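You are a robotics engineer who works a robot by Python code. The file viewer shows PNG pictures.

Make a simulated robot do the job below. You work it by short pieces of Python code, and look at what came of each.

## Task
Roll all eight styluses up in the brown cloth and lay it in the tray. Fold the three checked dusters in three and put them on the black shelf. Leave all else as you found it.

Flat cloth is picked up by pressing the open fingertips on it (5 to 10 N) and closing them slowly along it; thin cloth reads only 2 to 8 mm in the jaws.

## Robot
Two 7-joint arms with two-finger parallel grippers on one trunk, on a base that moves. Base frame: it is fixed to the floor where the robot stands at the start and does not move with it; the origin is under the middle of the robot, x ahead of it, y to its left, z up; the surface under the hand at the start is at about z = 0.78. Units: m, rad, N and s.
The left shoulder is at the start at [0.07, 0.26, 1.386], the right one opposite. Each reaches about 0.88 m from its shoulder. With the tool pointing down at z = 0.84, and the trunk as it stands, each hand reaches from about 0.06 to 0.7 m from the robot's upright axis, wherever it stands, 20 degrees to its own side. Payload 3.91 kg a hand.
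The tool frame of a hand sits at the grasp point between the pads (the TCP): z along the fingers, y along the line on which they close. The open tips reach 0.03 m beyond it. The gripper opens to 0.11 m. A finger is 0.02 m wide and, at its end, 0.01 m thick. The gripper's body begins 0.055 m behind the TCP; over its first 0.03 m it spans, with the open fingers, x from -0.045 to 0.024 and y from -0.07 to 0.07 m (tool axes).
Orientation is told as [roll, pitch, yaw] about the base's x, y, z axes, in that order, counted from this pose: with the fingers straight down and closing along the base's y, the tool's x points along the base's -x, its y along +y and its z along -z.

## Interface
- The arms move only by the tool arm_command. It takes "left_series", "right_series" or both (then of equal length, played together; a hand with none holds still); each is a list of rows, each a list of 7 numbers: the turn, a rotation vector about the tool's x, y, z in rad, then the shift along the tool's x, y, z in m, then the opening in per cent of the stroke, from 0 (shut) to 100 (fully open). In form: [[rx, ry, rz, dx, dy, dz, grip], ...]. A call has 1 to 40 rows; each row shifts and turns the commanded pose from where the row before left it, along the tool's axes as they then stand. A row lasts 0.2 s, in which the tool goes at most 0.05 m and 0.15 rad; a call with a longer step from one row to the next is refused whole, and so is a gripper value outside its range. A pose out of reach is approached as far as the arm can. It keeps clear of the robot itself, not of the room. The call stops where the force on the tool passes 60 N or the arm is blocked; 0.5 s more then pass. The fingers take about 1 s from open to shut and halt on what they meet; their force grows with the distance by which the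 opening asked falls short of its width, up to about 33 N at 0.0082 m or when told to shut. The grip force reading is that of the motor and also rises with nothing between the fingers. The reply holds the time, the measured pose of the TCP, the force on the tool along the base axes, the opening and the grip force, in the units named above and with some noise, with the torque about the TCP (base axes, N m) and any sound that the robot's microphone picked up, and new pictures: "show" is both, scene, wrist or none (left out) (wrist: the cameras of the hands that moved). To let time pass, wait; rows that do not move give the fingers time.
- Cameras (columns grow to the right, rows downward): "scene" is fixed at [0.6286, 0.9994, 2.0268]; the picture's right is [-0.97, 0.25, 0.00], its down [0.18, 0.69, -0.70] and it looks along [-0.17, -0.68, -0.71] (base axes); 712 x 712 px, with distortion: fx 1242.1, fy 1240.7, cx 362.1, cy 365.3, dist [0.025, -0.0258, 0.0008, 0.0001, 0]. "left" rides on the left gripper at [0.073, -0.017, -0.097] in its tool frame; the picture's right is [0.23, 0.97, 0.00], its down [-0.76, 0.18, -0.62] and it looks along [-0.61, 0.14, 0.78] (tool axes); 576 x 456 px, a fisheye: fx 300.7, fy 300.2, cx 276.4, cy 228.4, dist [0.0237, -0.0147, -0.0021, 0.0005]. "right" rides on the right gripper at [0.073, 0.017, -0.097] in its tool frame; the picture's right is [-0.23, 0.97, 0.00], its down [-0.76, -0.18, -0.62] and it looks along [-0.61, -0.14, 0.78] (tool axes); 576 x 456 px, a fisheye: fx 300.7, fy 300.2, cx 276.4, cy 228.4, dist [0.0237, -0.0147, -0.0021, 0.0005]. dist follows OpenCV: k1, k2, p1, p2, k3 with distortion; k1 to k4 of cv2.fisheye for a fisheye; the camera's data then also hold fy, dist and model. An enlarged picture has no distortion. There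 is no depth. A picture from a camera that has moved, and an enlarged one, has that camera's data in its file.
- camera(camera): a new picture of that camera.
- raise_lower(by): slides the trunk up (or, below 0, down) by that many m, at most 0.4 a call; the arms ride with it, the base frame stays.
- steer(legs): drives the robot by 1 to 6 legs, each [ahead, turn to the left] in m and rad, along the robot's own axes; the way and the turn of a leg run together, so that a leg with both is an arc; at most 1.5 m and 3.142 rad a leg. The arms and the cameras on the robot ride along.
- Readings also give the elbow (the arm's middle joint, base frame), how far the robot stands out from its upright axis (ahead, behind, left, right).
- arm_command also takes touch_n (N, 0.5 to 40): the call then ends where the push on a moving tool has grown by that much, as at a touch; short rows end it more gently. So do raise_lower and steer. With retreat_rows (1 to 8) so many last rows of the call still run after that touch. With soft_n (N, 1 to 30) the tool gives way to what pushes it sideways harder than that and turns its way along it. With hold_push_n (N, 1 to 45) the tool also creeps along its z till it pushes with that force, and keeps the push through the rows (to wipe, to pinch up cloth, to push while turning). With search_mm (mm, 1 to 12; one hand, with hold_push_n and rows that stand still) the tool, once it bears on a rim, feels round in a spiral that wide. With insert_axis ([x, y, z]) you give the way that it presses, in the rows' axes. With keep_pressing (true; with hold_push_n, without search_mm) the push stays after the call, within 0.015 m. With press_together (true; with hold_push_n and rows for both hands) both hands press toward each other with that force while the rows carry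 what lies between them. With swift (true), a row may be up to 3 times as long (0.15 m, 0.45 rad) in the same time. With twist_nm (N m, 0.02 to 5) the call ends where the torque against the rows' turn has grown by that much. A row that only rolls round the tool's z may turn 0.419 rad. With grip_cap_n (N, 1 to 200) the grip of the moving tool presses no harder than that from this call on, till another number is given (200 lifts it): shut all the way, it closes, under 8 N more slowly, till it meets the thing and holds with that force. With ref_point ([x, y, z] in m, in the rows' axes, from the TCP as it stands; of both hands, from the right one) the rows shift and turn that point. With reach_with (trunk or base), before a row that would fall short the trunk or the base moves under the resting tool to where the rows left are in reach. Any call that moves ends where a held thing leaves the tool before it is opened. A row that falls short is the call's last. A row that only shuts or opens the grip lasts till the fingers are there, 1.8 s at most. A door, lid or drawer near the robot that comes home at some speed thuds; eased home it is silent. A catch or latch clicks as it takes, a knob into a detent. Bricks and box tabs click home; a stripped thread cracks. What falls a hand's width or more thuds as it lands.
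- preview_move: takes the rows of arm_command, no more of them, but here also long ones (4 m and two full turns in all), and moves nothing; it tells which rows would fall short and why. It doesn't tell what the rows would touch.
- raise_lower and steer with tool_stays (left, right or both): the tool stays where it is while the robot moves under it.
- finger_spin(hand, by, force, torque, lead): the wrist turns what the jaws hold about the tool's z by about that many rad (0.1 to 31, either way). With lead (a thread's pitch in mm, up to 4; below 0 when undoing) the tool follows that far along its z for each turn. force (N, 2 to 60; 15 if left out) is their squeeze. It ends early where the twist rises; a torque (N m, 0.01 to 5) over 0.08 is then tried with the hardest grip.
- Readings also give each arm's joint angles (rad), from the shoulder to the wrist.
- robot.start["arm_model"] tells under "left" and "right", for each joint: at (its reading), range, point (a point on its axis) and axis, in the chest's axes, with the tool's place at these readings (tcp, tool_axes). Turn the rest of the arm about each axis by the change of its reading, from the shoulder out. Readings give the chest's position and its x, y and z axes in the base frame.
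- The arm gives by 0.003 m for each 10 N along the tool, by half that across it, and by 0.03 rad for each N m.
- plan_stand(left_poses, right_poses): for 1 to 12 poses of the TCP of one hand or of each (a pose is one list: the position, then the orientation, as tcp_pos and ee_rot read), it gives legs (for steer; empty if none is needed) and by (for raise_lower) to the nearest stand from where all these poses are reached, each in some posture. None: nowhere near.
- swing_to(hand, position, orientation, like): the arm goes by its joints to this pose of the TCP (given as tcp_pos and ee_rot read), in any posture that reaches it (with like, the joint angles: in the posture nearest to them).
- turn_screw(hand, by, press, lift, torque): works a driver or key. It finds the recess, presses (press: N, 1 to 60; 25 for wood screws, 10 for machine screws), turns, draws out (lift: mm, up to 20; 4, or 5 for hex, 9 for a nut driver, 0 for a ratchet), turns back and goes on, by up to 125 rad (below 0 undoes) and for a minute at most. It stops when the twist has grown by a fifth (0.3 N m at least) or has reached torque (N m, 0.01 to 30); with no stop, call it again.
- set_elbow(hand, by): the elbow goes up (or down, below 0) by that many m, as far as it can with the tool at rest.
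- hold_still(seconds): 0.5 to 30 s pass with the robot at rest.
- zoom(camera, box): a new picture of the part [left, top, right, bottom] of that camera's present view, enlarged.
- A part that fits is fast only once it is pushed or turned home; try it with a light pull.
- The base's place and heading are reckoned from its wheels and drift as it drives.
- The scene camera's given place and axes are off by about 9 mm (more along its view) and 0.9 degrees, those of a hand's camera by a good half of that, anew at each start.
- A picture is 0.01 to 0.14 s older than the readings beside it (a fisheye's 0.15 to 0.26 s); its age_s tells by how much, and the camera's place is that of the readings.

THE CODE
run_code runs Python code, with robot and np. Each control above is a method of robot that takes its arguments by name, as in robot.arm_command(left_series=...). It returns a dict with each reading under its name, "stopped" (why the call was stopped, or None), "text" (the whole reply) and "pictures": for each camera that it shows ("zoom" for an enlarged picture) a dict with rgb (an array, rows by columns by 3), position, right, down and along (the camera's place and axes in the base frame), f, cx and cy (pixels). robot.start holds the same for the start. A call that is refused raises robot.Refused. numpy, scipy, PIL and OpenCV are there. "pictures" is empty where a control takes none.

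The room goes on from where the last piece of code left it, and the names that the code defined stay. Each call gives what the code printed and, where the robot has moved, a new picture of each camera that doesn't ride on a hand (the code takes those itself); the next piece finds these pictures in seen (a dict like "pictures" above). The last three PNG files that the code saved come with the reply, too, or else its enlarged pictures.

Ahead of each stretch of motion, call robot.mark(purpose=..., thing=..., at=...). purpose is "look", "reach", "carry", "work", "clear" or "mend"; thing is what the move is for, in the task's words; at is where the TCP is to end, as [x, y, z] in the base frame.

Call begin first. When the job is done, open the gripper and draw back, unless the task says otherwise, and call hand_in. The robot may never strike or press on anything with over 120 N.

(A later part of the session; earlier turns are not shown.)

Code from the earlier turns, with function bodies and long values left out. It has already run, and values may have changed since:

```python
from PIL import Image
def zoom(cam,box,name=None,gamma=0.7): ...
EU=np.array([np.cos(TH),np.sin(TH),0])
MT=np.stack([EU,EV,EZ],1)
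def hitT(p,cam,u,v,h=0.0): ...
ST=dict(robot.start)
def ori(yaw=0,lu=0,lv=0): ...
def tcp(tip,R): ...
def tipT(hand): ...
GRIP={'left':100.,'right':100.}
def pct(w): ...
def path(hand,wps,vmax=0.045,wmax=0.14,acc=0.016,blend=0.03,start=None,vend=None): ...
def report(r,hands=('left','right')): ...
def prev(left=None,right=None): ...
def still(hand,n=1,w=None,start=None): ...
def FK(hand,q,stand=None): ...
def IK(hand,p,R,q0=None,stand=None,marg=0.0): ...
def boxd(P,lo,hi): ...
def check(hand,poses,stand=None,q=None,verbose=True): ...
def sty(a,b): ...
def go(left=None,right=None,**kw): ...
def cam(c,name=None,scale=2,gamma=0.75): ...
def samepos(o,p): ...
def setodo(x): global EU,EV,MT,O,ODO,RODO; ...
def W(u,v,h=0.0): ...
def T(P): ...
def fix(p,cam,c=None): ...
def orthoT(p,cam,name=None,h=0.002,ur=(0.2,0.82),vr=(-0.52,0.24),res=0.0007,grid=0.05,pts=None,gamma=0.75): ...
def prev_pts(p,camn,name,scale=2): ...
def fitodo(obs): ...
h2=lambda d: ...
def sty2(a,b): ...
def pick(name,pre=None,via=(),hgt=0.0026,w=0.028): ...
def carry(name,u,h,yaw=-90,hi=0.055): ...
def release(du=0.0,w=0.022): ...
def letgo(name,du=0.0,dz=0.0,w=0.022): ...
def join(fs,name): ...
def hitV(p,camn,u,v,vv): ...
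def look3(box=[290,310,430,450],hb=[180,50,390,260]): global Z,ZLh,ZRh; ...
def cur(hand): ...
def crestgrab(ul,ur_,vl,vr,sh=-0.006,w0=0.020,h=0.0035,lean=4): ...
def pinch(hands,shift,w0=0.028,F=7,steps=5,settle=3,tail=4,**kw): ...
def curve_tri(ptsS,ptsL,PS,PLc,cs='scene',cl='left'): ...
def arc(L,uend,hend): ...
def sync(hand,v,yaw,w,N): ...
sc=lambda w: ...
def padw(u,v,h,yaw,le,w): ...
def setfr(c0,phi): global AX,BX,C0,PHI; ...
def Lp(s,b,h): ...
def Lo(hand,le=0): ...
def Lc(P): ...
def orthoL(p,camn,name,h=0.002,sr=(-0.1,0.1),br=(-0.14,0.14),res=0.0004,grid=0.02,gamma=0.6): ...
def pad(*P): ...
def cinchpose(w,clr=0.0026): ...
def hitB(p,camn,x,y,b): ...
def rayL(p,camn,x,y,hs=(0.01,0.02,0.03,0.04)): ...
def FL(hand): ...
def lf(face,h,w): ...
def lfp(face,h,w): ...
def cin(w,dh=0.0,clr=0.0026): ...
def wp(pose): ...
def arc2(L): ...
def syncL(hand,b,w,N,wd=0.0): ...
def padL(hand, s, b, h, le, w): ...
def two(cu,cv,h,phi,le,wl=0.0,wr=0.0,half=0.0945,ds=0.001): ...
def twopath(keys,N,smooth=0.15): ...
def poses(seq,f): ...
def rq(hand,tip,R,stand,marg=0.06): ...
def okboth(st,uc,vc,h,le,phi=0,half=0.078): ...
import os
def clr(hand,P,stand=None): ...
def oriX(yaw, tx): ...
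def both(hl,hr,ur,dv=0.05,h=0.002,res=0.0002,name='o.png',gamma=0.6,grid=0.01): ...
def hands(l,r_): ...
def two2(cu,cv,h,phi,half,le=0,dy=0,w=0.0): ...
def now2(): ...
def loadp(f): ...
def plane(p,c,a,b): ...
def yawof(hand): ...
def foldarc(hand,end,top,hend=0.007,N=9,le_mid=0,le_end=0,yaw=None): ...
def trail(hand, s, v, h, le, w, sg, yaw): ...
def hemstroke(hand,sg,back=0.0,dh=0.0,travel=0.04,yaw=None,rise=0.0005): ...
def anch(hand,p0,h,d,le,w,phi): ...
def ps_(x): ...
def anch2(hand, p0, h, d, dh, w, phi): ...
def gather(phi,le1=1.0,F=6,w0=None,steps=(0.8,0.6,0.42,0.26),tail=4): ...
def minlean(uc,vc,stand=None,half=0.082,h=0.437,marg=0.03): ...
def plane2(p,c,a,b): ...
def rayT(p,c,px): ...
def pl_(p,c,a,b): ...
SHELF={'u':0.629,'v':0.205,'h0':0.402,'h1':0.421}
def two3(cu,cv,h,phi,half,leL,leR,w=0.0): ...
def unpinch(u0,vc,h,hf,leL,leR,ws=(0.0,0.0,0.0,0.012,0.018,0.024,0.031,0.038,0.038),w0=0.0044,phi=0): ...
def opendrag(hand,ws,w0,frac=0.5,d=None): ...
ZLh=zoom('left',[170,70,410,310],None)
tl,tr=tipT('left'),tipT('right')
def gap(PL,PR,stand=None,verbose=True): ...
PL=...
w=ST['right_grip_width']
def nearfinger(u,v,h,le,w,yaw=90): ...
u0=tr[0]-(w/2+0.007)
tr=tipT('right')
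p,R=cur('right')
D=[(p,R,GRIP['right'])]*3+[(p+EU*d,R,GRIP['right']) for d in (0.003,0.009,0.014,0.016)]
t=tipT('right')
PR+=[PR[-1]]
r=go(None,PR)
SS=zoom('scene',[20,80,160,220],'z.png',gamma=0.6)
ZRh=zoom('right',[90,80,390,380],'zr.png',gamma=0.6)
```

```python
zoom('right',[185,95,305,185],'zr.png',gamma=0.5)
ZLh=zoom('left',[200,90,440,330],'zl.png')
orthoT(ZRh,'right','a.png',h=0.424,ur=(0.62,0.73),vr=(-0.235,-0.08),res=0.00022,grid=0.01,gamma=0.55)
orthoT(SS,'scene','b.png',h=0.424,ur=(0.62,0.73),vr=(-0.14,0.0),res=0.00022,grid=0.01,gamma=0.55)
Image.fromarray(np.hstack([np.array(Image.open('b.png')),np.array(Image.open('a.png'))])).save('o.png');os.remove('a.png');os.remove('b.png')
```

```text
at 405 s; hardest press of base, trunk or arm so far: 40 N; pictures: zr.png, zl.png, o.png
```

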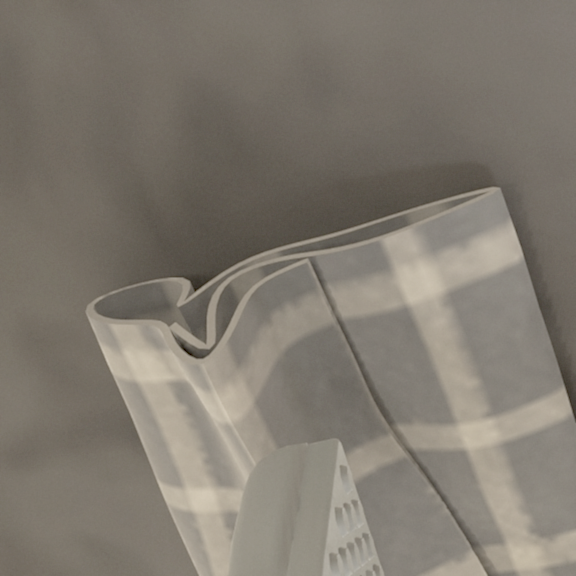

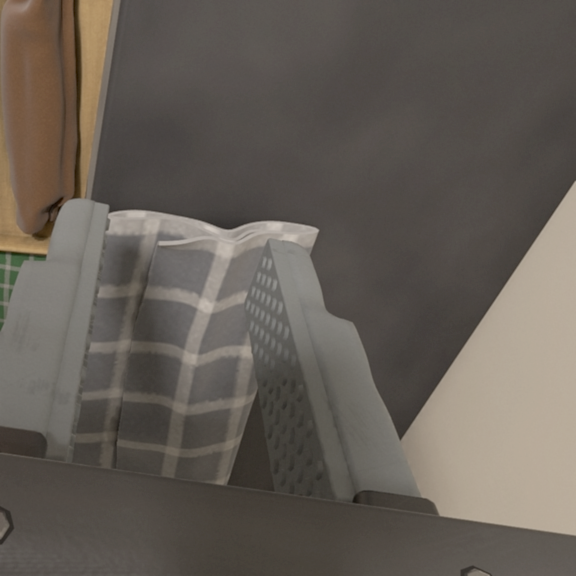

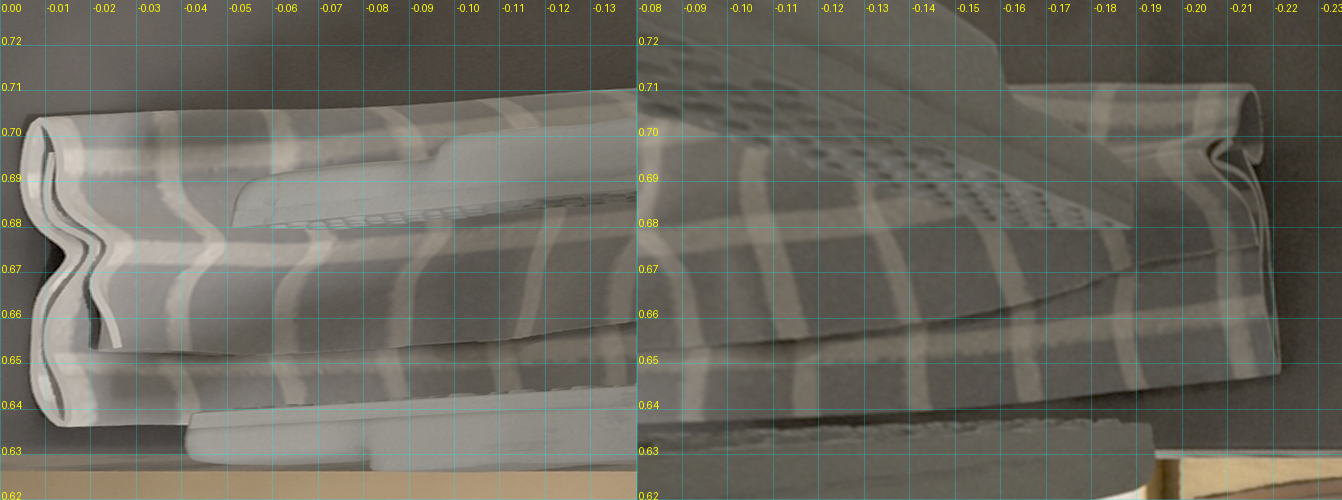

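```python
def evalseq(seq,stand,q0=None):
    ql=np.array([1.4,0.27,-2.13,1.95,-1.06,-0.38,1.85]);qr=np.array([1.42,-0.03,-2.09,1.7,-1.06,-0.2,1.55])
    if q0: ql,qr=q0
    res=[]
    for k in seq:
        l,r_=two2(*k);ql,el=IK('left',tcp(l[0],l[1]),l[1],ql,stand,0.04);qr,er=IK('right',tcp(r_[0],r_[1]),r_[1],qr,stand,0.04)
        sh=9;Ps=[]
        for hand,q in (('left',ql),('right',qr)):
            P=FK(hand,q,stand)[0];S=[(P[3],0.07),(P[4],0.06),(P[5],0.058),(P[6],0.045)]+[(P[3]+(P[4]-P[3])*t,0.05) for t in(.3,.5,.7)]+[(P[2]+(P[3]-P[2])*t,0.06) for t in(.5,.75)]
            X=T(np.array([s[0] for s in S]));rr=np.array([s[1] for s in S])
            sh=min(sh,(boxd(X,(SHELF['u'],-1,SHELF['h0']),(0.8,SHELF['v'],SHELF['h1']))-rr).min());Ps.append(np.array([P[3]+(P[4]-P[3])*t for t in(0,.3,.6,.8,1)]+[P[5],P[6]]))
        res.append((max(el,er),sh,np.linalg.norm(Ps[0][:,None]-Ps[1][None],axis=2).min(),ql[3],qr[3]))
    return np.array(res)
QS=(np.array([2.0,0.1,-2.0,1.4,-1.2,0.35,1.4]),np.array([1.96,0.03,-2.0,1.2,-1.25,0.4,0.9]))
for su,sv in ((0.05,-0.08),(0.07,-0.10),(0.09,-0.12)):
    print('stand',su,sv,'leg clearance',round(np.hypot(0.245-su,0.17-sv)-0.28,3))
    for hd in (-16,-20,-24):
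        st=(su,sv,hd,1.425)
        a=evalseq([(0.60,-0.335,0.46,0,0.08,-8),(0.665,-0.335,0.423,0,0.08,0),(0.69,-0.335,0.423,0,0.08,0)],st,QS)
        vc=-0.25
        b=evalseq([(0.33,vc,0.0,0,0.08,0),(0.41,vc,0,0,0.08,-8),(0.51,vc,0,0,0.08,0),(0.44,vc,0,0,0.08,16),(0.42,vc,0.2,0,0.08,0)],st)
        print('  hd',hd,'slot: ik %.4f gap %.3f q4 %.2f %.2f'%(a[:,0].max(),a[:,2].min(),a[-1,3],a[-1,4]),'| station: ik',np.round(b[:,0],3),'shelf %.3f gap %.3f'%(b[:,1].min(),b[:,2].min()))
    for hd in (8,12,16,20):
        a=evalseq([(0.60,0.09,0.46,0,0.08,-8),(0.665,0.09,0.423,0,0.08,0),(0.69,0.09,0.423,0,0.08,0)],(su,sv,hd,1.425),QS)
        print('  hd',hd,'left slot: ik %.4f gap %.3f q4 %.2f %.2f'%(a[:,0].max(),a[:,2].min(),a[-1,3],a[-1,4]))
```

```text
stand 0.05 -0.08 leg clearance 0.037
  hd -16 slot: ik 0.0048 gap 0.106 q4 0.65 0.54 | station: ik [0. 0. 0. 0. 0.] shelf 0.086 gap 0.145
  hd -20 slot: ik 0.0189 gap 0.091 q4 0.60 0.67 | station: ik [0. 0. 0. 0. 0.] shelf 0.066 gap 0.142
  hd -24 slot: ik 0.0308 gap 0.102 q4 0.82 0.60 | station: ik [0. 0. 0. 0. 0.] shelf 0.047 gap 0.135
  hd 8 left slot: ik 0.0002 gap 0.096 q4 0.87 0.55
  hd 12 left slot: ik 0.0001 gap 0.098 q4 0.68 0.79
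  hd 16 left slot: ik 0.0055 gap 0.105 q4 0.55 0.98
  hd 20 left slot: ik 0.0157 gap 0.112 q4 0.53 1.13
stand 0.07 -0.1 leg clearance 0.042
  hd -16 slot: ik 0.0001 gap 0.104 q4 0.72 0.72 | station: ik [0. 0. 0. 0. 0.] shelf 0.057 gap 0.151
  hd -20 slot: ik 0.0002 gap 0.097 q4 0.92 0.50 | station: ik [0. 0. 0. 0. 0.] shelf 0.039 gap 0.149
  hd -24 slot: ik 0.0117 gap 0.108 q4 1.08 0.63 | station: ik [0. 0. 0. 0. 0.] shelf 0.022 gap 0.144
  hd 8 left slot: ik 0.0002 gap 0.108 q4 1.05 0.63
  hd 12 left slot: ik 0.0002 gap 0.109 q4 0.89 0.85
  hd 16 left slot: ik 0.0001 gap 0.107 q4 0.70 1.03
  hd 20 left slot: ik 0.0043 gap 0.110 q4 0.56 1.17
stand 0.09 -0.12 leg clearance 0.049
  hd -16 slot: ik 0.0001 gap 0.121 q4 1.01 0.94 | station: ik [0. 0. 0. 0. 0.] shelf 0.031 gap 0.145
  hd -20 slot: ik 0.0001 gap 0.115 q4 1.15 0.75 | station: ik [0. 0. 0. 0. 0.] shelf 0.015 gap 0.144
  hd -24 slot: ik 0.0001 gap 0.108 q4 1.27 0.53 | station: ik [0. 0. 0. 0. 0.] shelf -0.001 gap 0.142
  hd 8 left slot: ik 0.0001 gap 0.117 q4 1.19 0.69
  hd 12 left slot: ik 0.0002 gap 0.118 q4 1.06 0.89
  hd 16 left slot: ik 0.0002 gap 0.116 q4 0.90 1.06
  hd 20 left slot: ik 0.0001 gap 0.112 q4 0.72 1.20
at 405 s; hardest press of base, trunk or arm so far: 40 N; pictures: none, as the robot has not moved
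```

```python
Zt=zoom('right',[20,0,320,200],'zr.png',gamma=0.6)
orthoT(Zt,'right','o.png',h=0.421,ur=(0.58,0.82),vr=(-0.6,-0.15),res=0.0006,grid=0.05,gamma=0.55)
for su,sv in ((0.09,-0.13),(0.11,-0.14),(0.13,-0.14)):
    print('stand',su,sv,'leg clearance',round(np.hypot(0.245-su,0.17-sv)-0.28,3),round(np.hypot(0.245-su,-0.452-sv)-0.28,3))
    for hd in (-10,-13,-16):
        st=(su,sv,hd,1.425)
        a=evalseq([(0.60,-0.345,0.46,0,0.08,-8),(0.665,-0.345,0.423,0,0.08,0),(0.682,-0.345,0.423,0,0.08,0)],st,QS)
        s=''
        for vc in (-0.15,-0.2,-0.25):
            b=evalseq([(0.33,vc,0.0,0,0.08,0),(0.41,vc,0,0,0.08,-8),(0.51,vc,0,0,0.08,0),(0.44,vc,0,0,0.08,16),(0.42,vc,0.2,0,0.08,0),(0.44,vc,0.4,0,0.08,0)],st)
            s+=' | %.2f ik %.3f sh %.3f gap %.3f'%(vc,b[:,0].max(),b[:,1].min(),b[:,2].min())
        print('  hd',hd,'slot: ik %.4f gap %.3f q4 %.2f %.2f'%(a[:,0].max(),a[:,2].min(),a[-1,3],a[-1,4]),s)
    for hd in (12,16):
        a=evalseq([(0.60,0.085,0.46,0,0.08,-8),(0.665,0.085,0.423,0,0.08,0),(0.682,0.085,0.423,0,0.08,0)],(su,sv,hd,1.425),QS)
        print('  hd',hd,'left slot: ik %.4f gap %.3f q4 %.2f %.2f'%(a[:,0].max(),a[:,2].min(),a[-1,3],a[-1,4]))
```

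```text
stand 0.09 -0.13 leg clearance 0.058 0.077
  hd -10 slot: ik 0.0001 gap 0.127 q4 0.81 1.22  | -0.15 ik 0.000 sh 0.035 gap 0.137 | -0.20 ik 0.000 sh 0.042 gap 0.140 | -0.25 ik 0.000 sh 0.055 gap 0.146
  hd -13 slot: ik 0.0002 gap 0.127 q4 0.94 1.12  | -0.15 ik 0.001 sh 0.024 gap 0.136 | -0.20 ik 0.000 sh 0.029 gap 0.139 | -0.25 ik 0.000 sh 0.041 gap 0.145
  hd -16 slot: ik 0.0001 gap 0.125 q4 1.06 1.01  | -0.15 ik 0.011 sh 0.013 gap 0.134 | -0.20 ik 0.000 sh 0.018 gap 0.138 | -0.25 ik 0.000 sh 0.028 gap 0.144
  hd 12 left slot: ik 0.0002 gap 0.121 q4 1.12 0.93
  hd 16 left slot: ik 0.0001 gap 0.120 q4 0.97 1.08
stand 0.11 -0.14 leg clearance 0.058 0.06
  hd -10 slot: ik 0.0001 gap 0.136 q4 1.01 1.35  | -0.15 ik 0.007 sh 0.017 gap 0.130 | -0.20 ik 0.000 sh 0.022 gap 0.133 | -0.25 ik 0.000 sh 0.033 gap 0.140
  hd -13 slot: ik 0.0001 gap 0.136 q4 1.12 1.26  | -0.15 ik 0.017 sh 0.006 gap 0.129 | -0.20 ik 0.000 sh 0.010 gap 0.133 | -0.25 ik 0.000 sh 0.020 gap 0.139
  hd -16 slot: ik 0.0001 gap 0.134 q4 1.22 1.17  | -0.15 ik 0.027 sh -0.005 gap 0.127 | -0.20 ik 0.002 sh -0.001 gap 0.132 | -0.25 ik 0.000 sh 0.008 gap 0.138
  hd 12 left slot: ik 0.0001 gap 0.129 q4 1.25 1.01
  hd 16 left slot: ik 0.0002 gap 0.127 q4 1.12 1.15
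stand 0.13 -0.14 leg clearance 0.051 0.053
  hd -10 slot: ik 0.0002 gap 0.143 q4 1.13 1.46  | -0.15 ik 0.018 sh 0.000 gap 0.123 | -0.20 ik 0.000 sh 0.005 gap 0.127 | -0.25 ik 0.000 sh 0.015 gap 0.134
  hd -13 slot: ik 0.0001 gap 0.142 q4 1.23 1.39  | -0.15 ik 0.028 sh -0.011 gap 0.121 | -0.20 ik 0.001 sh -0.007 gap 0.127 | -0.25 ik 0.000 sh 0.003 gap 0.134
  hd -16 slot: ik 0.0001 gap 0.141 q4 1.32 1.30  | -0.15 ik 0.038 sh -0.021 gap 0.120 | -0.20 ik 0.011 sh -0.018 gap 0.126 | -0.25 ik 0.000 sh -0.008 gap 0.134
  hd 12 left slot: ik 0.0001 gap 0.136 q4 1.37 1.13
  hd 16 left slot: ik 0.0001 gap 0.135 q4 1.26 1.26
at 405 s; hardest press of base, trunk or arm so far: 40 N; pictures: zr.png, o.png
```

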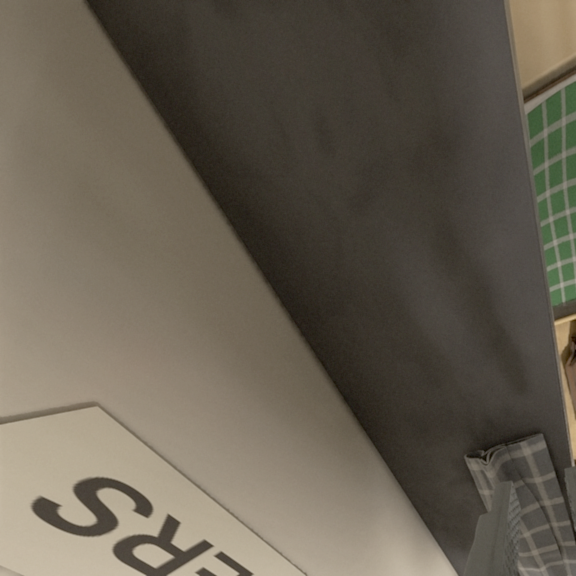

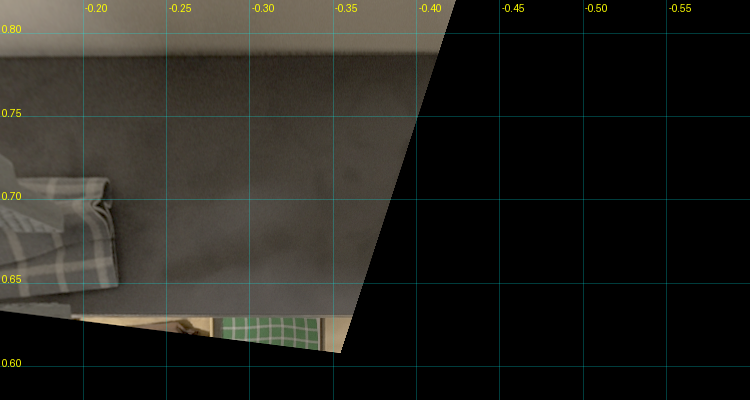

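```python
QN=(np.array(ST['left_joint angles']),np.array(ST['right_joint angles']))
for vc in (-0.1,-0.15,-0.2,-0.25):
    b=evalseq([(0.5,-0.12,0.4,0,0.1,0),(0.42,vc,0.2,0,0.08,0),(0.29,vc,0.0,0,0.08,0),(0.38,vc,0,0,0.08,-8),(0.465,vc,0,0,0.08,0),(0.40,vc,0,0,0.08,16),(0.38,vc,0.2,0,0.08,0)],None,QN)
    print(vc,'ik',np.round(b[:,0],3),'gap',np.round(b[:,2],3),'q4L',np.round(b[:,3],2),'sh',round(b[:,1].min(),3))
for tip in ((0.368,-0.292,0),(0.368,-0.2,0)):
    print(rq('left',tip,ori(-94),None),rq('right',tip,ori(86),None))
pz=zoom('scene',[265,180,435,330],'z.png')
orthoT(pz,'scene','o.png',h=0.001,ur=(0.23,0.52),vr=(-0.51,-0.24),res=0.0004,grid=0.02);
```

```text
-0.1 ik [0. 0. 0. 0. 0. 0. 0.] gap [0.198 0.159 0.16  0.16  0.16  0.151 0.154] q4L [1.77 1.82 1.52 1.4  1.07 1.03 1.92] sh 0.128
-0.15 ik [0. 0. 0. 0. 0. 0. 0.] gap [0.198 0.16  0.16  0.16  0.16  0.151 0.159] q4L [1.77 1.68 1.38 1.26 0.88 0.83 1.78] sh 0.13
-0.2 ik [0. 0. 0. 0. 0. 0. 0.] gap [0.198 0.16  0.16  0.16  0.16  0.16  0.16 ] q4L [1.77 1.51 1.2  1.06 0.27 0.13 1.55] sh 0.123
-0.25 ik [0.    0.    0.    0.    0.007 0.033 0.067] gap [0.198 0.16  0.16  0.16  0.167 0.191 0.184] q4L [1.77 1.31 0.88 0.71 0.46 0.3  1.4 ] sh 0.132
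(np.float64(0.07683632704302903), array([ 0.5606, -0.3414, -1.154 ,  0.7057, -0.6833, -0.9802,  0.3538])) (np.float64(6.091767511796928e-05), array([ 1.0997,  0.4031, -2.1826,  1.4541, -0.7292, -0.3448,  0.9364]))
(np.float64(0.006500796212151879), array([ 0.4728, -0.3414, -0.9239,  0.7281, -0.5326, -1.2058, -0.0059])) (np.float64(4.985170401312768e-05), array([ 1.0834,  0.2005, -2.1798,  1.4211, -0.806 , -0.3757,  1.1208]))
at 405 s; hardest press of base, trunk or arm so far: 40 N; pictures: z.png, o.png
```

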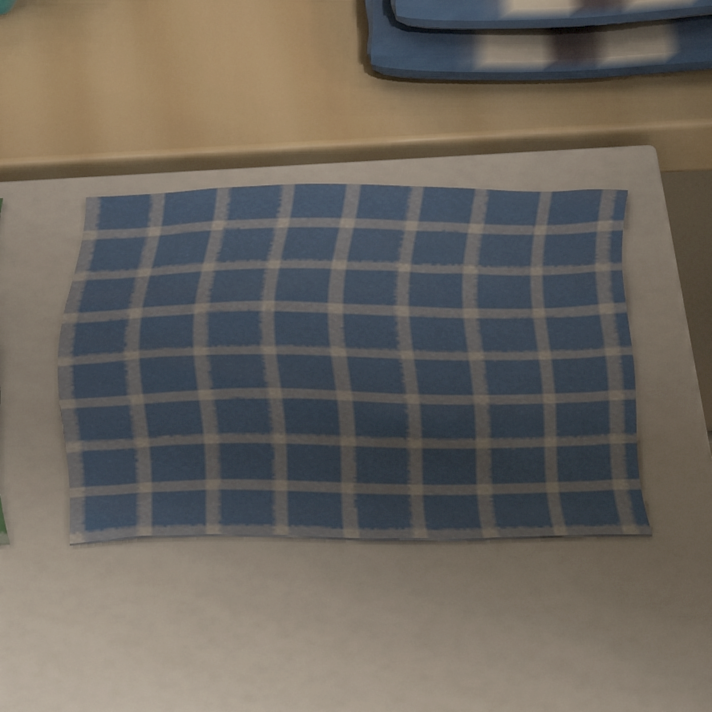

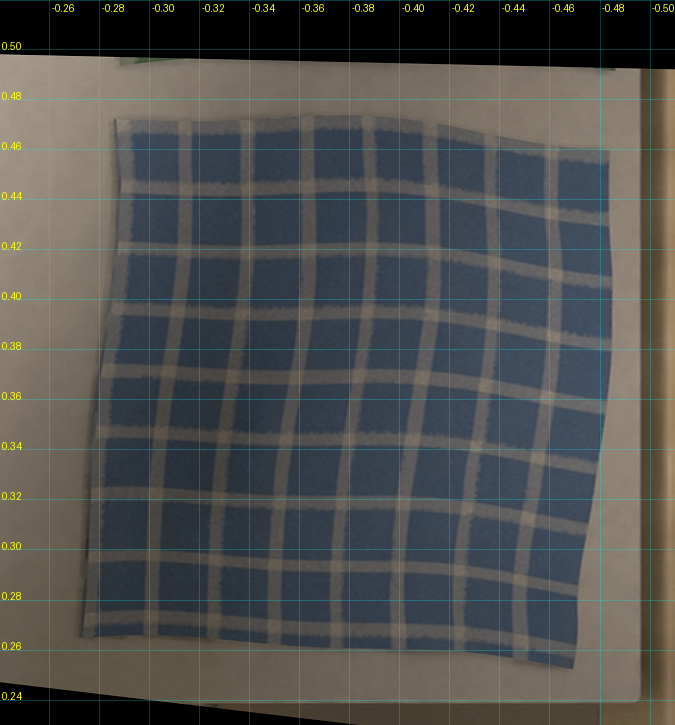

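```python
PL=path('left',[((0.52,0.03,0.465),ori(-88,-4),None,0.06),((0.33,0.10,0.22),ori(-65),0.028,0.08),((0.255,0.115,0.05),ori(-50),0.028)],vmax=0.048,acc=0.016)
PR=path('right',[((0.52,-0.24,0.47),ori(89,-4),None,0.06),((0.39,-0.31,0.17),ori(86),0.09,0.08),((0.367,-0.322,0.05),ori(86),0.10,0.02),((0.367,-0.322,0.005),ori(86),0.10)],vmax=0.048,acc=0.016)
pad(PL,PR);gap(PL,PR);check('left',PL);check('right',PR)
robot.mark(purpose='reach',thing='blue checked duster',at=[float(x) for x in PR[-1][0]])
r=go(PL,PR)
HL=cam('left','l.png',gamma=0.5);HR=cam('right','r.png')
```

```text
arm gap [0.187 0.204 0.231 0.262 0.29  0.312 0.332 0.351 0.369 0.386 0.401 0.411 0.418 0.426 0.431 0.435 0.437 0.437]
left 18 {'shelf': 0.0421, 'wall': 0.1014, 'table': 0.05, 'ik': 0.0001} q end [ 1.05  0.24 -2.31  2.   -0.94 -0.8   2.56]
right 18 {'shelf': 0.0518, 'wall': 0.1077, 'table': 0.005, 'ik': 0.0001} q end [ 1.11  0.47 -2.17  1.47 -0.72 -0.33  0.87]
left tip [0.2566 0.1169 0.049 ] rpy [  0.5  -0.2 -51.1] F [0.1, -0.4, 0.0] w 0.0273 gf 0.1 q [ 0.96  0.32 -2.16  1.99 -1.06 -0.84  2.5 ] elb [0.42 0.28 0.42]
right tip [ 0.3679 -0.3205  0.0032] rpy [ 0.1 -0.1 84.8] F [0.1, 0.2, -0.1] w 0.1006 gf 0.1 q [ 1.1   0.47 -2.16  1.45 -0.72 -0.33  0.87] elb [ 0.3  -0.47  0.47]
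t 409.3 chest 1.4255 ["left joints allow a turn about the tool's z of: [5.585, -0.524]", "right joints allow a turn about the tool's z of: [5.76, -4.014]", 'hardest press of base, trunk or arm so far: 40 N']
at 409 s; hardest press of base, trunk or arm so far: 40 N; pictures: scene, l.png, r.png
```

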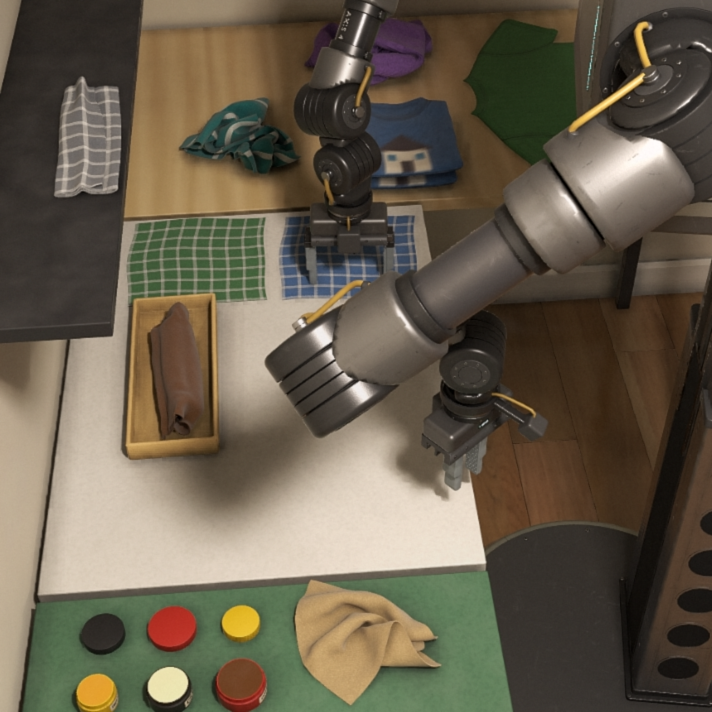

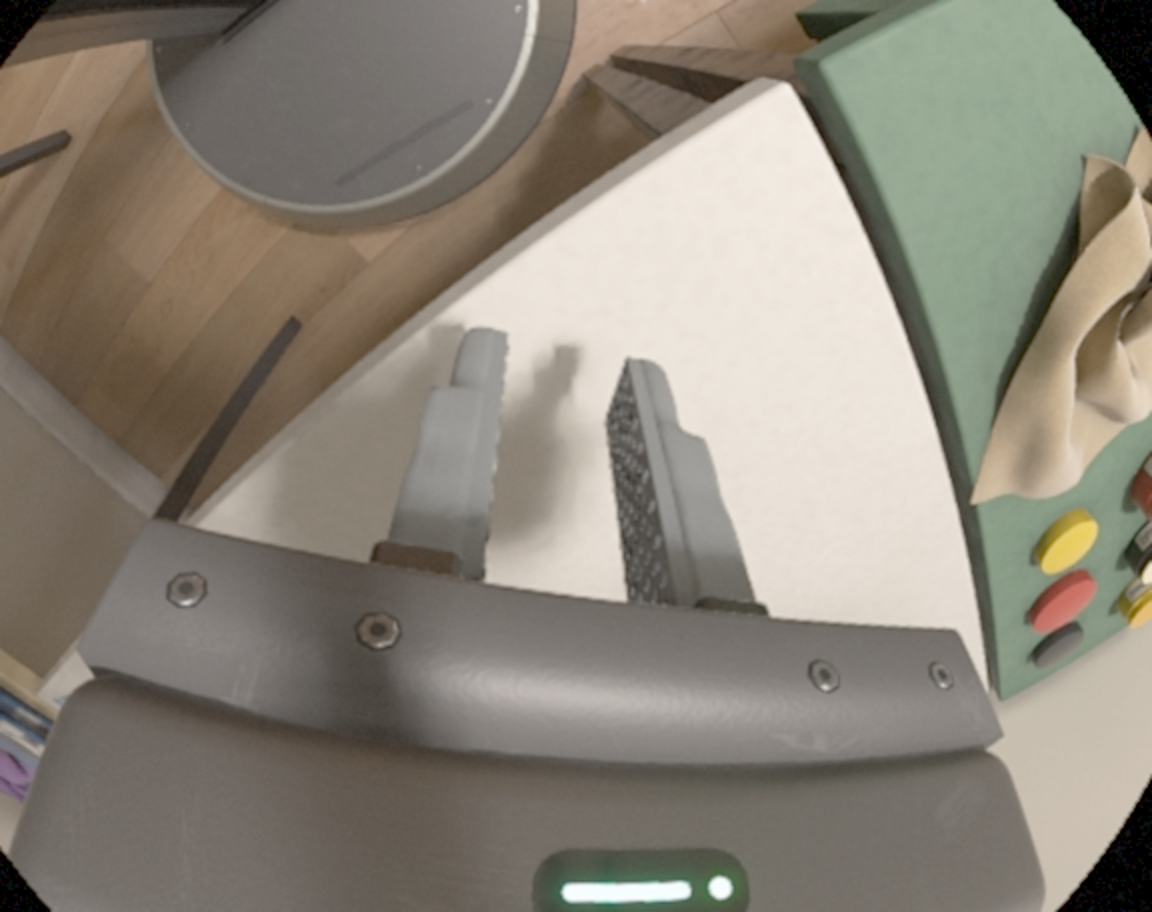

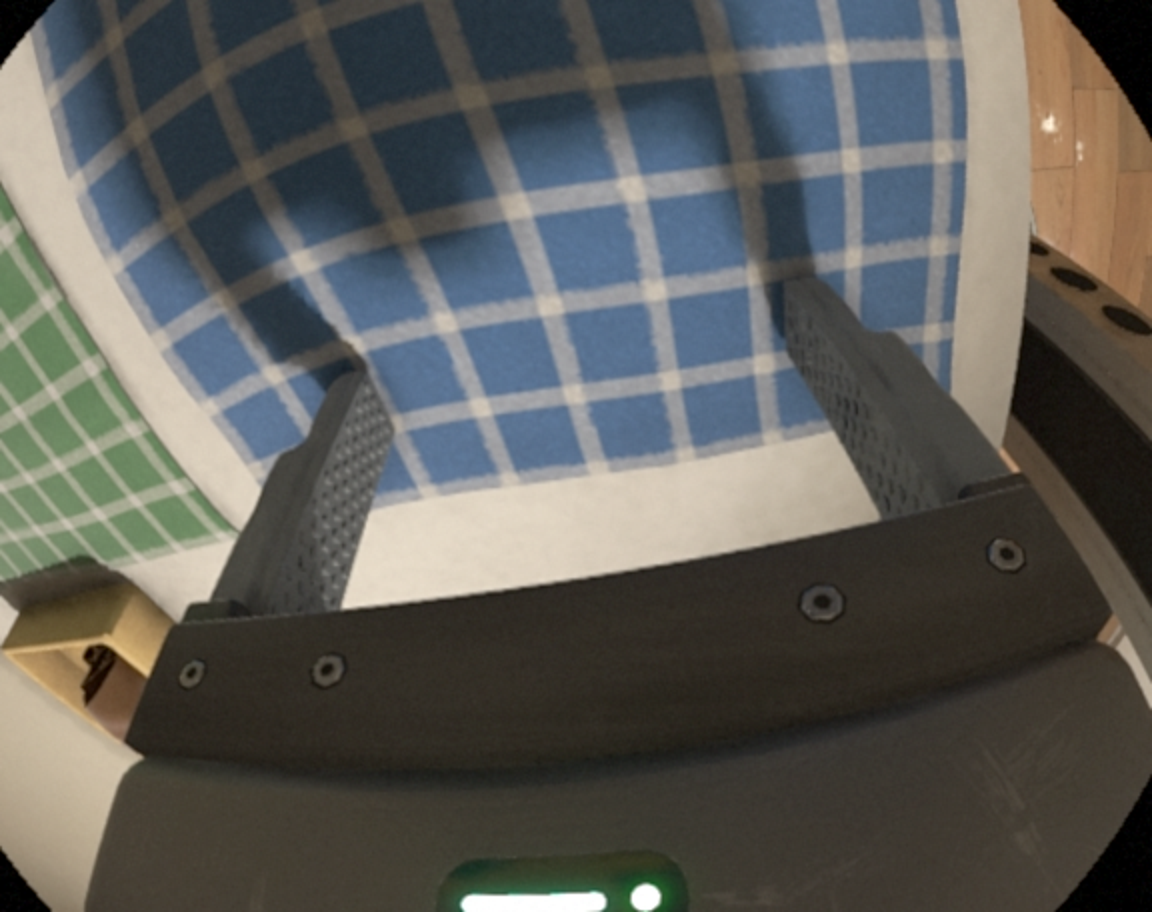

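```python
Zu=zoom('left',[0,0,420,300],'zl.png',gamma=0.45)
orthoT(HL,'left','o.png',h=-0.78,ur=(-0.4,0.5),vr=(-0.8,0.4),res=0.0012,grid=0.1,gamma=0.45)
for px in ((298,322),(68,137),(588,75),(610,62),(612,53),(625,46)): print(px,hitT(HL,'left',px[0]/2,px[1]/2,-0.78))
print(T(np.array(HL['position'])))
```

```text
(298, 322) [ 0.2731 -0.4719 -0.78  ]
(68, 137) [-0.3271 -0.5439 -0.78  ]
(588, 75) [ 0.2634  0.1849 -0.78  ]
(610, 62) [ 0.2657  0.2235 -0.78  ]
(612, 53) [ 0.2559  0.2342 -0.78  ]
(625, 46) [ 0.2578  0.2565 -0.78  ]
[0.1957 0.161  0.176 ]
at 409 s; hardest press of base, trunk or arm so far: 40 N; pictures: zl.png, o.png
```

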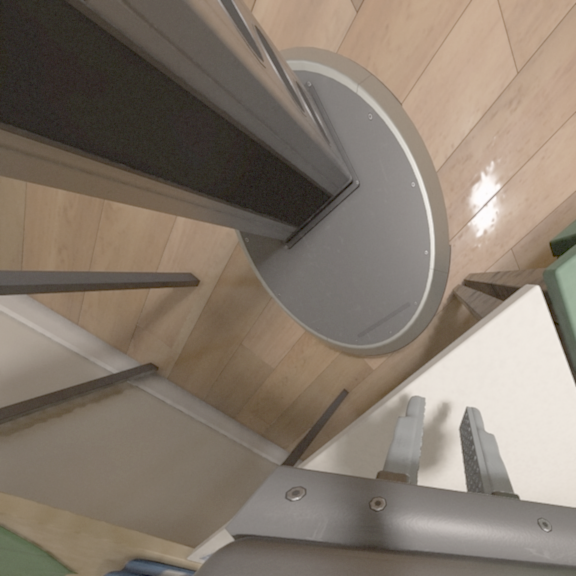

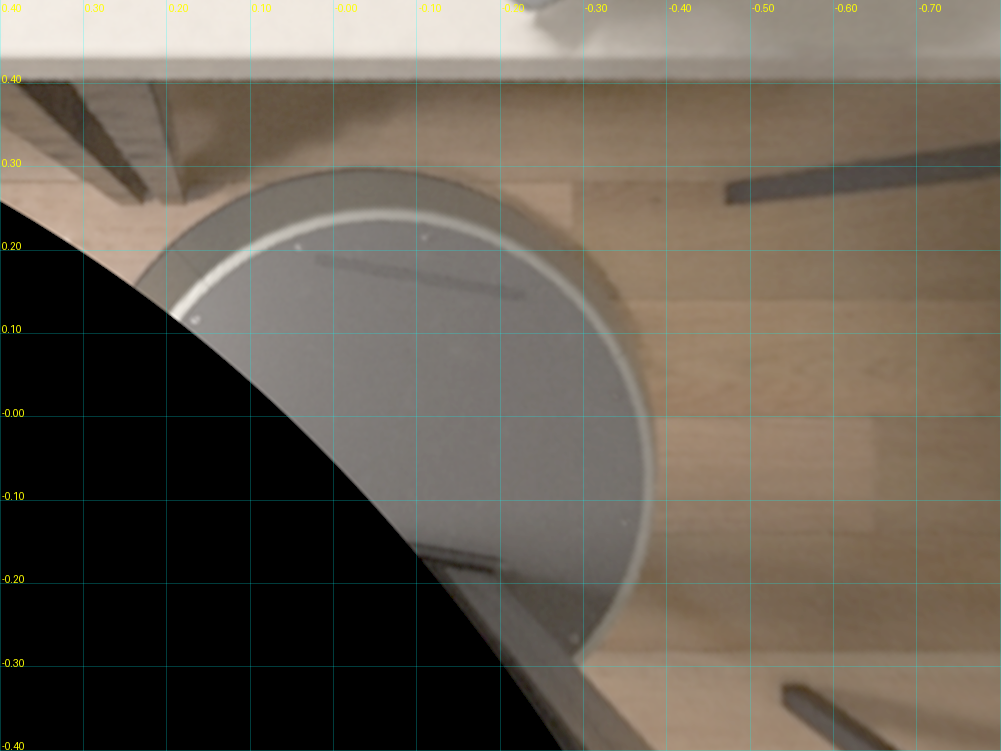

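```python
st_=(cur('right')[0],cur('right')[1],GRIP['right']);h0=float(tipT('right')[2])
D=[st_]*2+path('right',[((0.372,-0.2,h0),ori(88),None,0.05),((0.378,-0.072,h0),ori(89.6),None)],vmax=0.034,acc=0.01,start=st_)
gap([],D)
robot.mark(purpose='work',thing='blue checked duster',at=[float(x) for x in D[-1][0]])
r=go(None,D,hold_push_n=3)
t=tipT('right')
PR=path('right',[((t[0],t[1],0.012),None,None,0.006),((0.34,-0.14,0.03),ori(90),0.05,0.04),((0.290,-0.208,0.016),ori(90),0.028)],vmax=0.035,acc=0.016)
PL=path('left',[((0.28,0.0,0.035),ori(-80),0.028,0.03),((0.290,-0.0475,0.016),ori(-90),0.028)],vmax=0.03,acc=0.012)
n=len(PR)+1-len(PL)
if n>0: PL=still('left',n)+PL
pad(PL,PR);gap(PL,PR)
robot.mark(purpose='reach',thing='blue checked duster',at=[float(x) for x in PL[-1][0]])
r=go(PL,PR)
HL=cam('left','l.png');HR=cam('right','r.png')
ZLh=zoom('left',[220,70,520,370],None); ZRh=zoom('right',[60,70,360,370],None)
both(ZLh,ZRh,(0.25,0.50),dv=0.05,res=0.00028,grid=0.01,h=0.001)
```

```text
arm gap [0.439 0.439 0.434 0.419 0.396 0.365 0.335 0.304 0.276 0.253 0.235 0.223 0.214 0.211]
right tip [ 0.3771 -0.0714 -0.0007] rpy [ 0.   0.1 88.5] F [-0.1, -1.0, 4.0] w 0.0998 gf 0.0 q [ 0.97 -0.07 -2.    1.16 -0.99 -0.41  1.08] elb [ 0.33 -0.27  0.42]
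t 412.6 chest 1.4255 ["right joints allow a turn about the tool's z of: [4.189, -4.363]", 'hardest press of base, trunk or arm so far: 40 N']
arm gap [0.202 0.195 0.188 0.185 0.184 0.177 0.171 0.164 0.16  0.16 ]
left tip [ 0.2894 -0.0474  0.0161] rpy [ -0.3   0.3 -91.5] F [0.1, -0.2, -0.1] w 0.0273 gf 0.0 q [ 1.   -0.1  -2.16  1.48 -1.   -0.52  1.78] elb [0.4  0.13 0.43]
right tip [ 0.2905 -0.2088  0.016 ] rpy [-0.3 -0.2 88.9] F [0.1, 0.2, 0.0] w 0.0291 gf 0.1 q [ 0.98  0.35 -2.07  1.7  -0.91 -0.63  1.1 ] elb [ 0.3  -0.42  0.43]
t 414.8 chest 1.4247 ["left joints allow a turn about the tool's z of: [5.061, -1.745]", "right joints allow a turn about the tool's z of: [2.269, -4.363]", 'hardest press of base, trunk or arm so far: 40 N']
at 415 s; hardest press of base, trunk or arm so far: 40 N; pictures: scene, l.png, r.png, o.png
```

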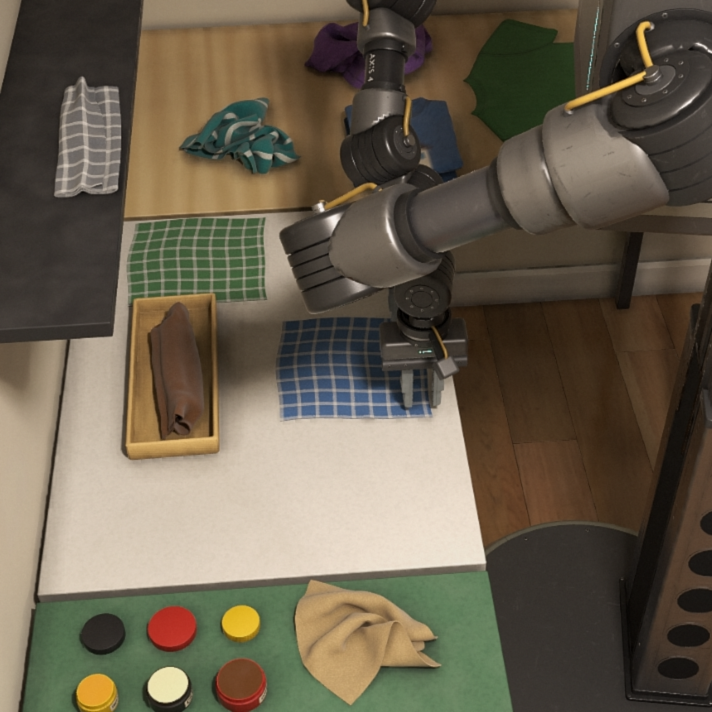

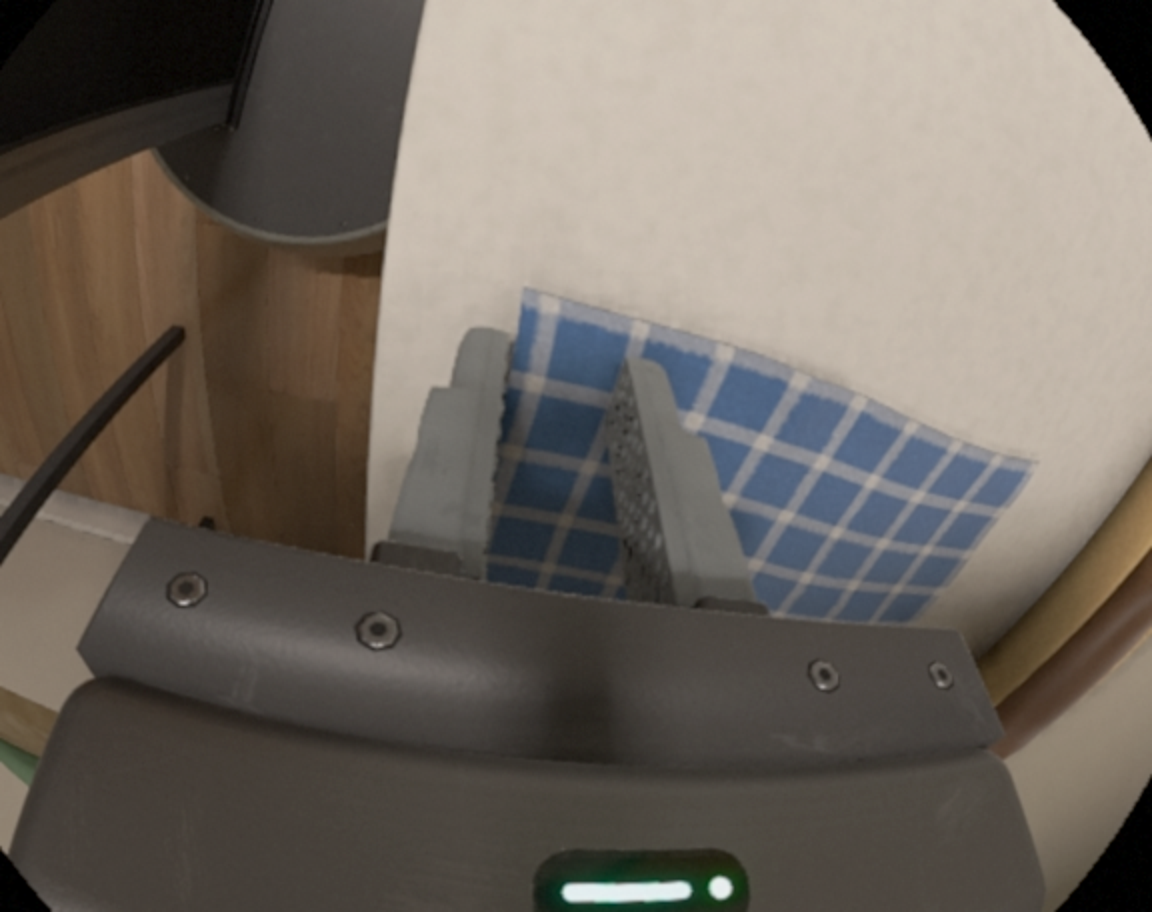

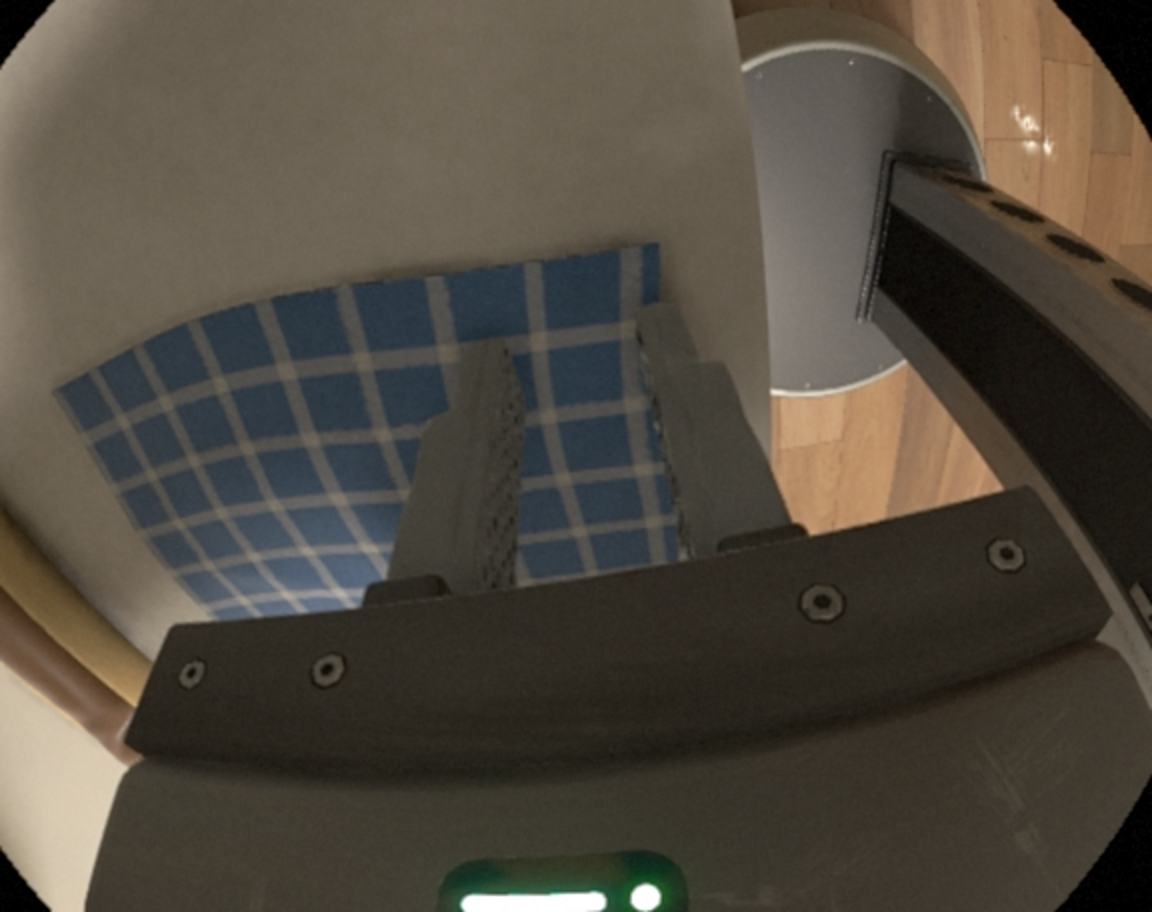

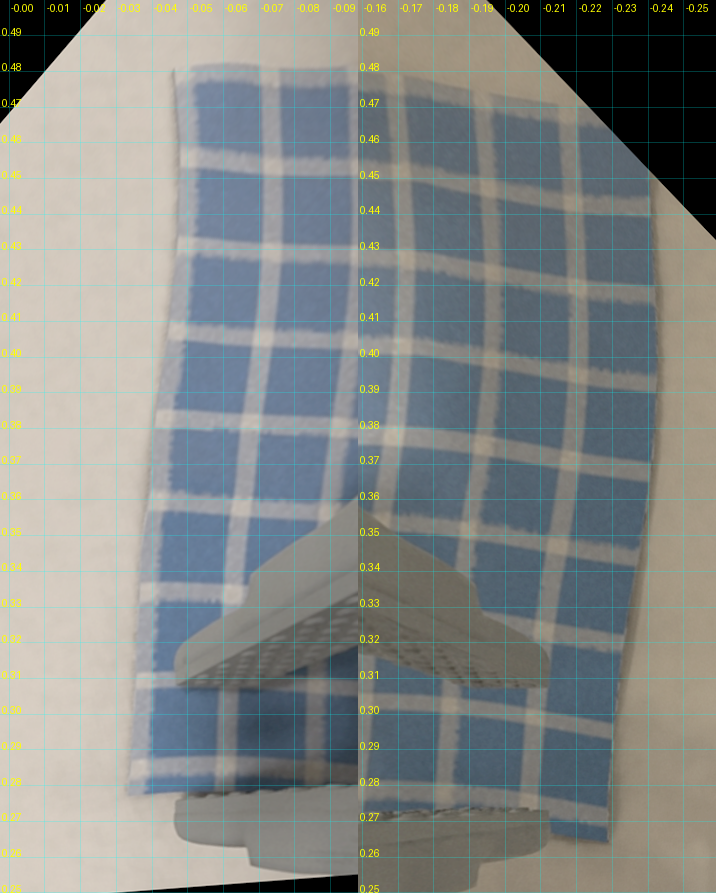

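```python
phi=-3.3;A_=np.array([np.cos(np.radians(phi)),np.sin(np.radians(phi))])
PL=path('left',[((0.2945,-0.052,0.003),ori(-90+phi),None)],vmax=0.02,acc=0.012)
PR=path('right',[((0.286,-0.213,0.003),ori(90+phi),None)],vmax=0.02,acc=0.012)
gap(PL,PR)
robot.mark(purpose='reach',thing='blue checked duster',at=[float(x) for x in PL[-1][0]])
r=go(PL,PR,quiet=True)
r=pinch(('left','right'),{'left':tuple(0.011*A_),'right':tuple(0.011*A_)},F=6,tail=3)
zoom('left',[210,90,360,240],'zl.png',gamma=0.8);zoom('right',[210,80,360,230],'zr.png',gamma=0.5);
def trail2(hand,p0,h,d,le,w,phi):
    d=np.array(d);R=ori((-90 if hand=='left' else 90)+phi,le*d[0],le*d[1]);a=np.radians(le);c=np.array(p0)+d*w/2*np.cos(a)
    return (tcp((c[0],c[1],h-w/2*np.sin(a)),R),R,pct(w))
def hem2(hand,p0,d,phi,dh=0.0,travel=0.042,hs=0.0058):
    d=np.array(d);p0=np.array(p0[:2])
    return [trail2(hand,p0+d*ds,h+dh,d,le,w,phi) for ds,h,le,w in ((-0.002,0.0082,-2,0.012),(-0.002,0.0075,-5,0.022),(0.002,hs+0.001,-7,0.022),(0.25*travel,hs+0.0005,-8,0.022),(0.5*travel,hs,-8,0.022),(0.75*travel,hs,-8,0.022),(travel,hs+0.0005,-8,0.022))]
```

```text
arm gap [0.161 0.161 0.161]
left tip [ 0.3048 -0.0525 -0.0008] rpy [ -0.2  -0.2 -94.5] F [-1.4, -0.3, 5.7] w 0.0023 gf 13.7 q [ 0.97 -0.09 -2.14  1.39 -0.97 -0.5   1.62] elb [0.4  0.13 0.42]
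right tip [ 0.297  -0.2132 -0.0014] rpy [ 0.   0.1 85.4] F [-1.3, 0.1, 6.4] w 0.0026 gf 14.0 q [ 0.96  0.35 -2.05  1.63 -0.89 -0.61  1.1 ] elb [ 0.29 -0.42  0.42]
t 418.1 chest 1.424 ["left joints allow a turn about the tool's z of: [4.887, -4.363]", "right joints allow a turn about the tool's z of: [5.585, -4.363]", 'hardest press of base, trunk or arm so far: 40 N']
at 418 s; hardest press of base, trunk or arm so far: 40 N; pictures: scene, zl.png, zr.png
```

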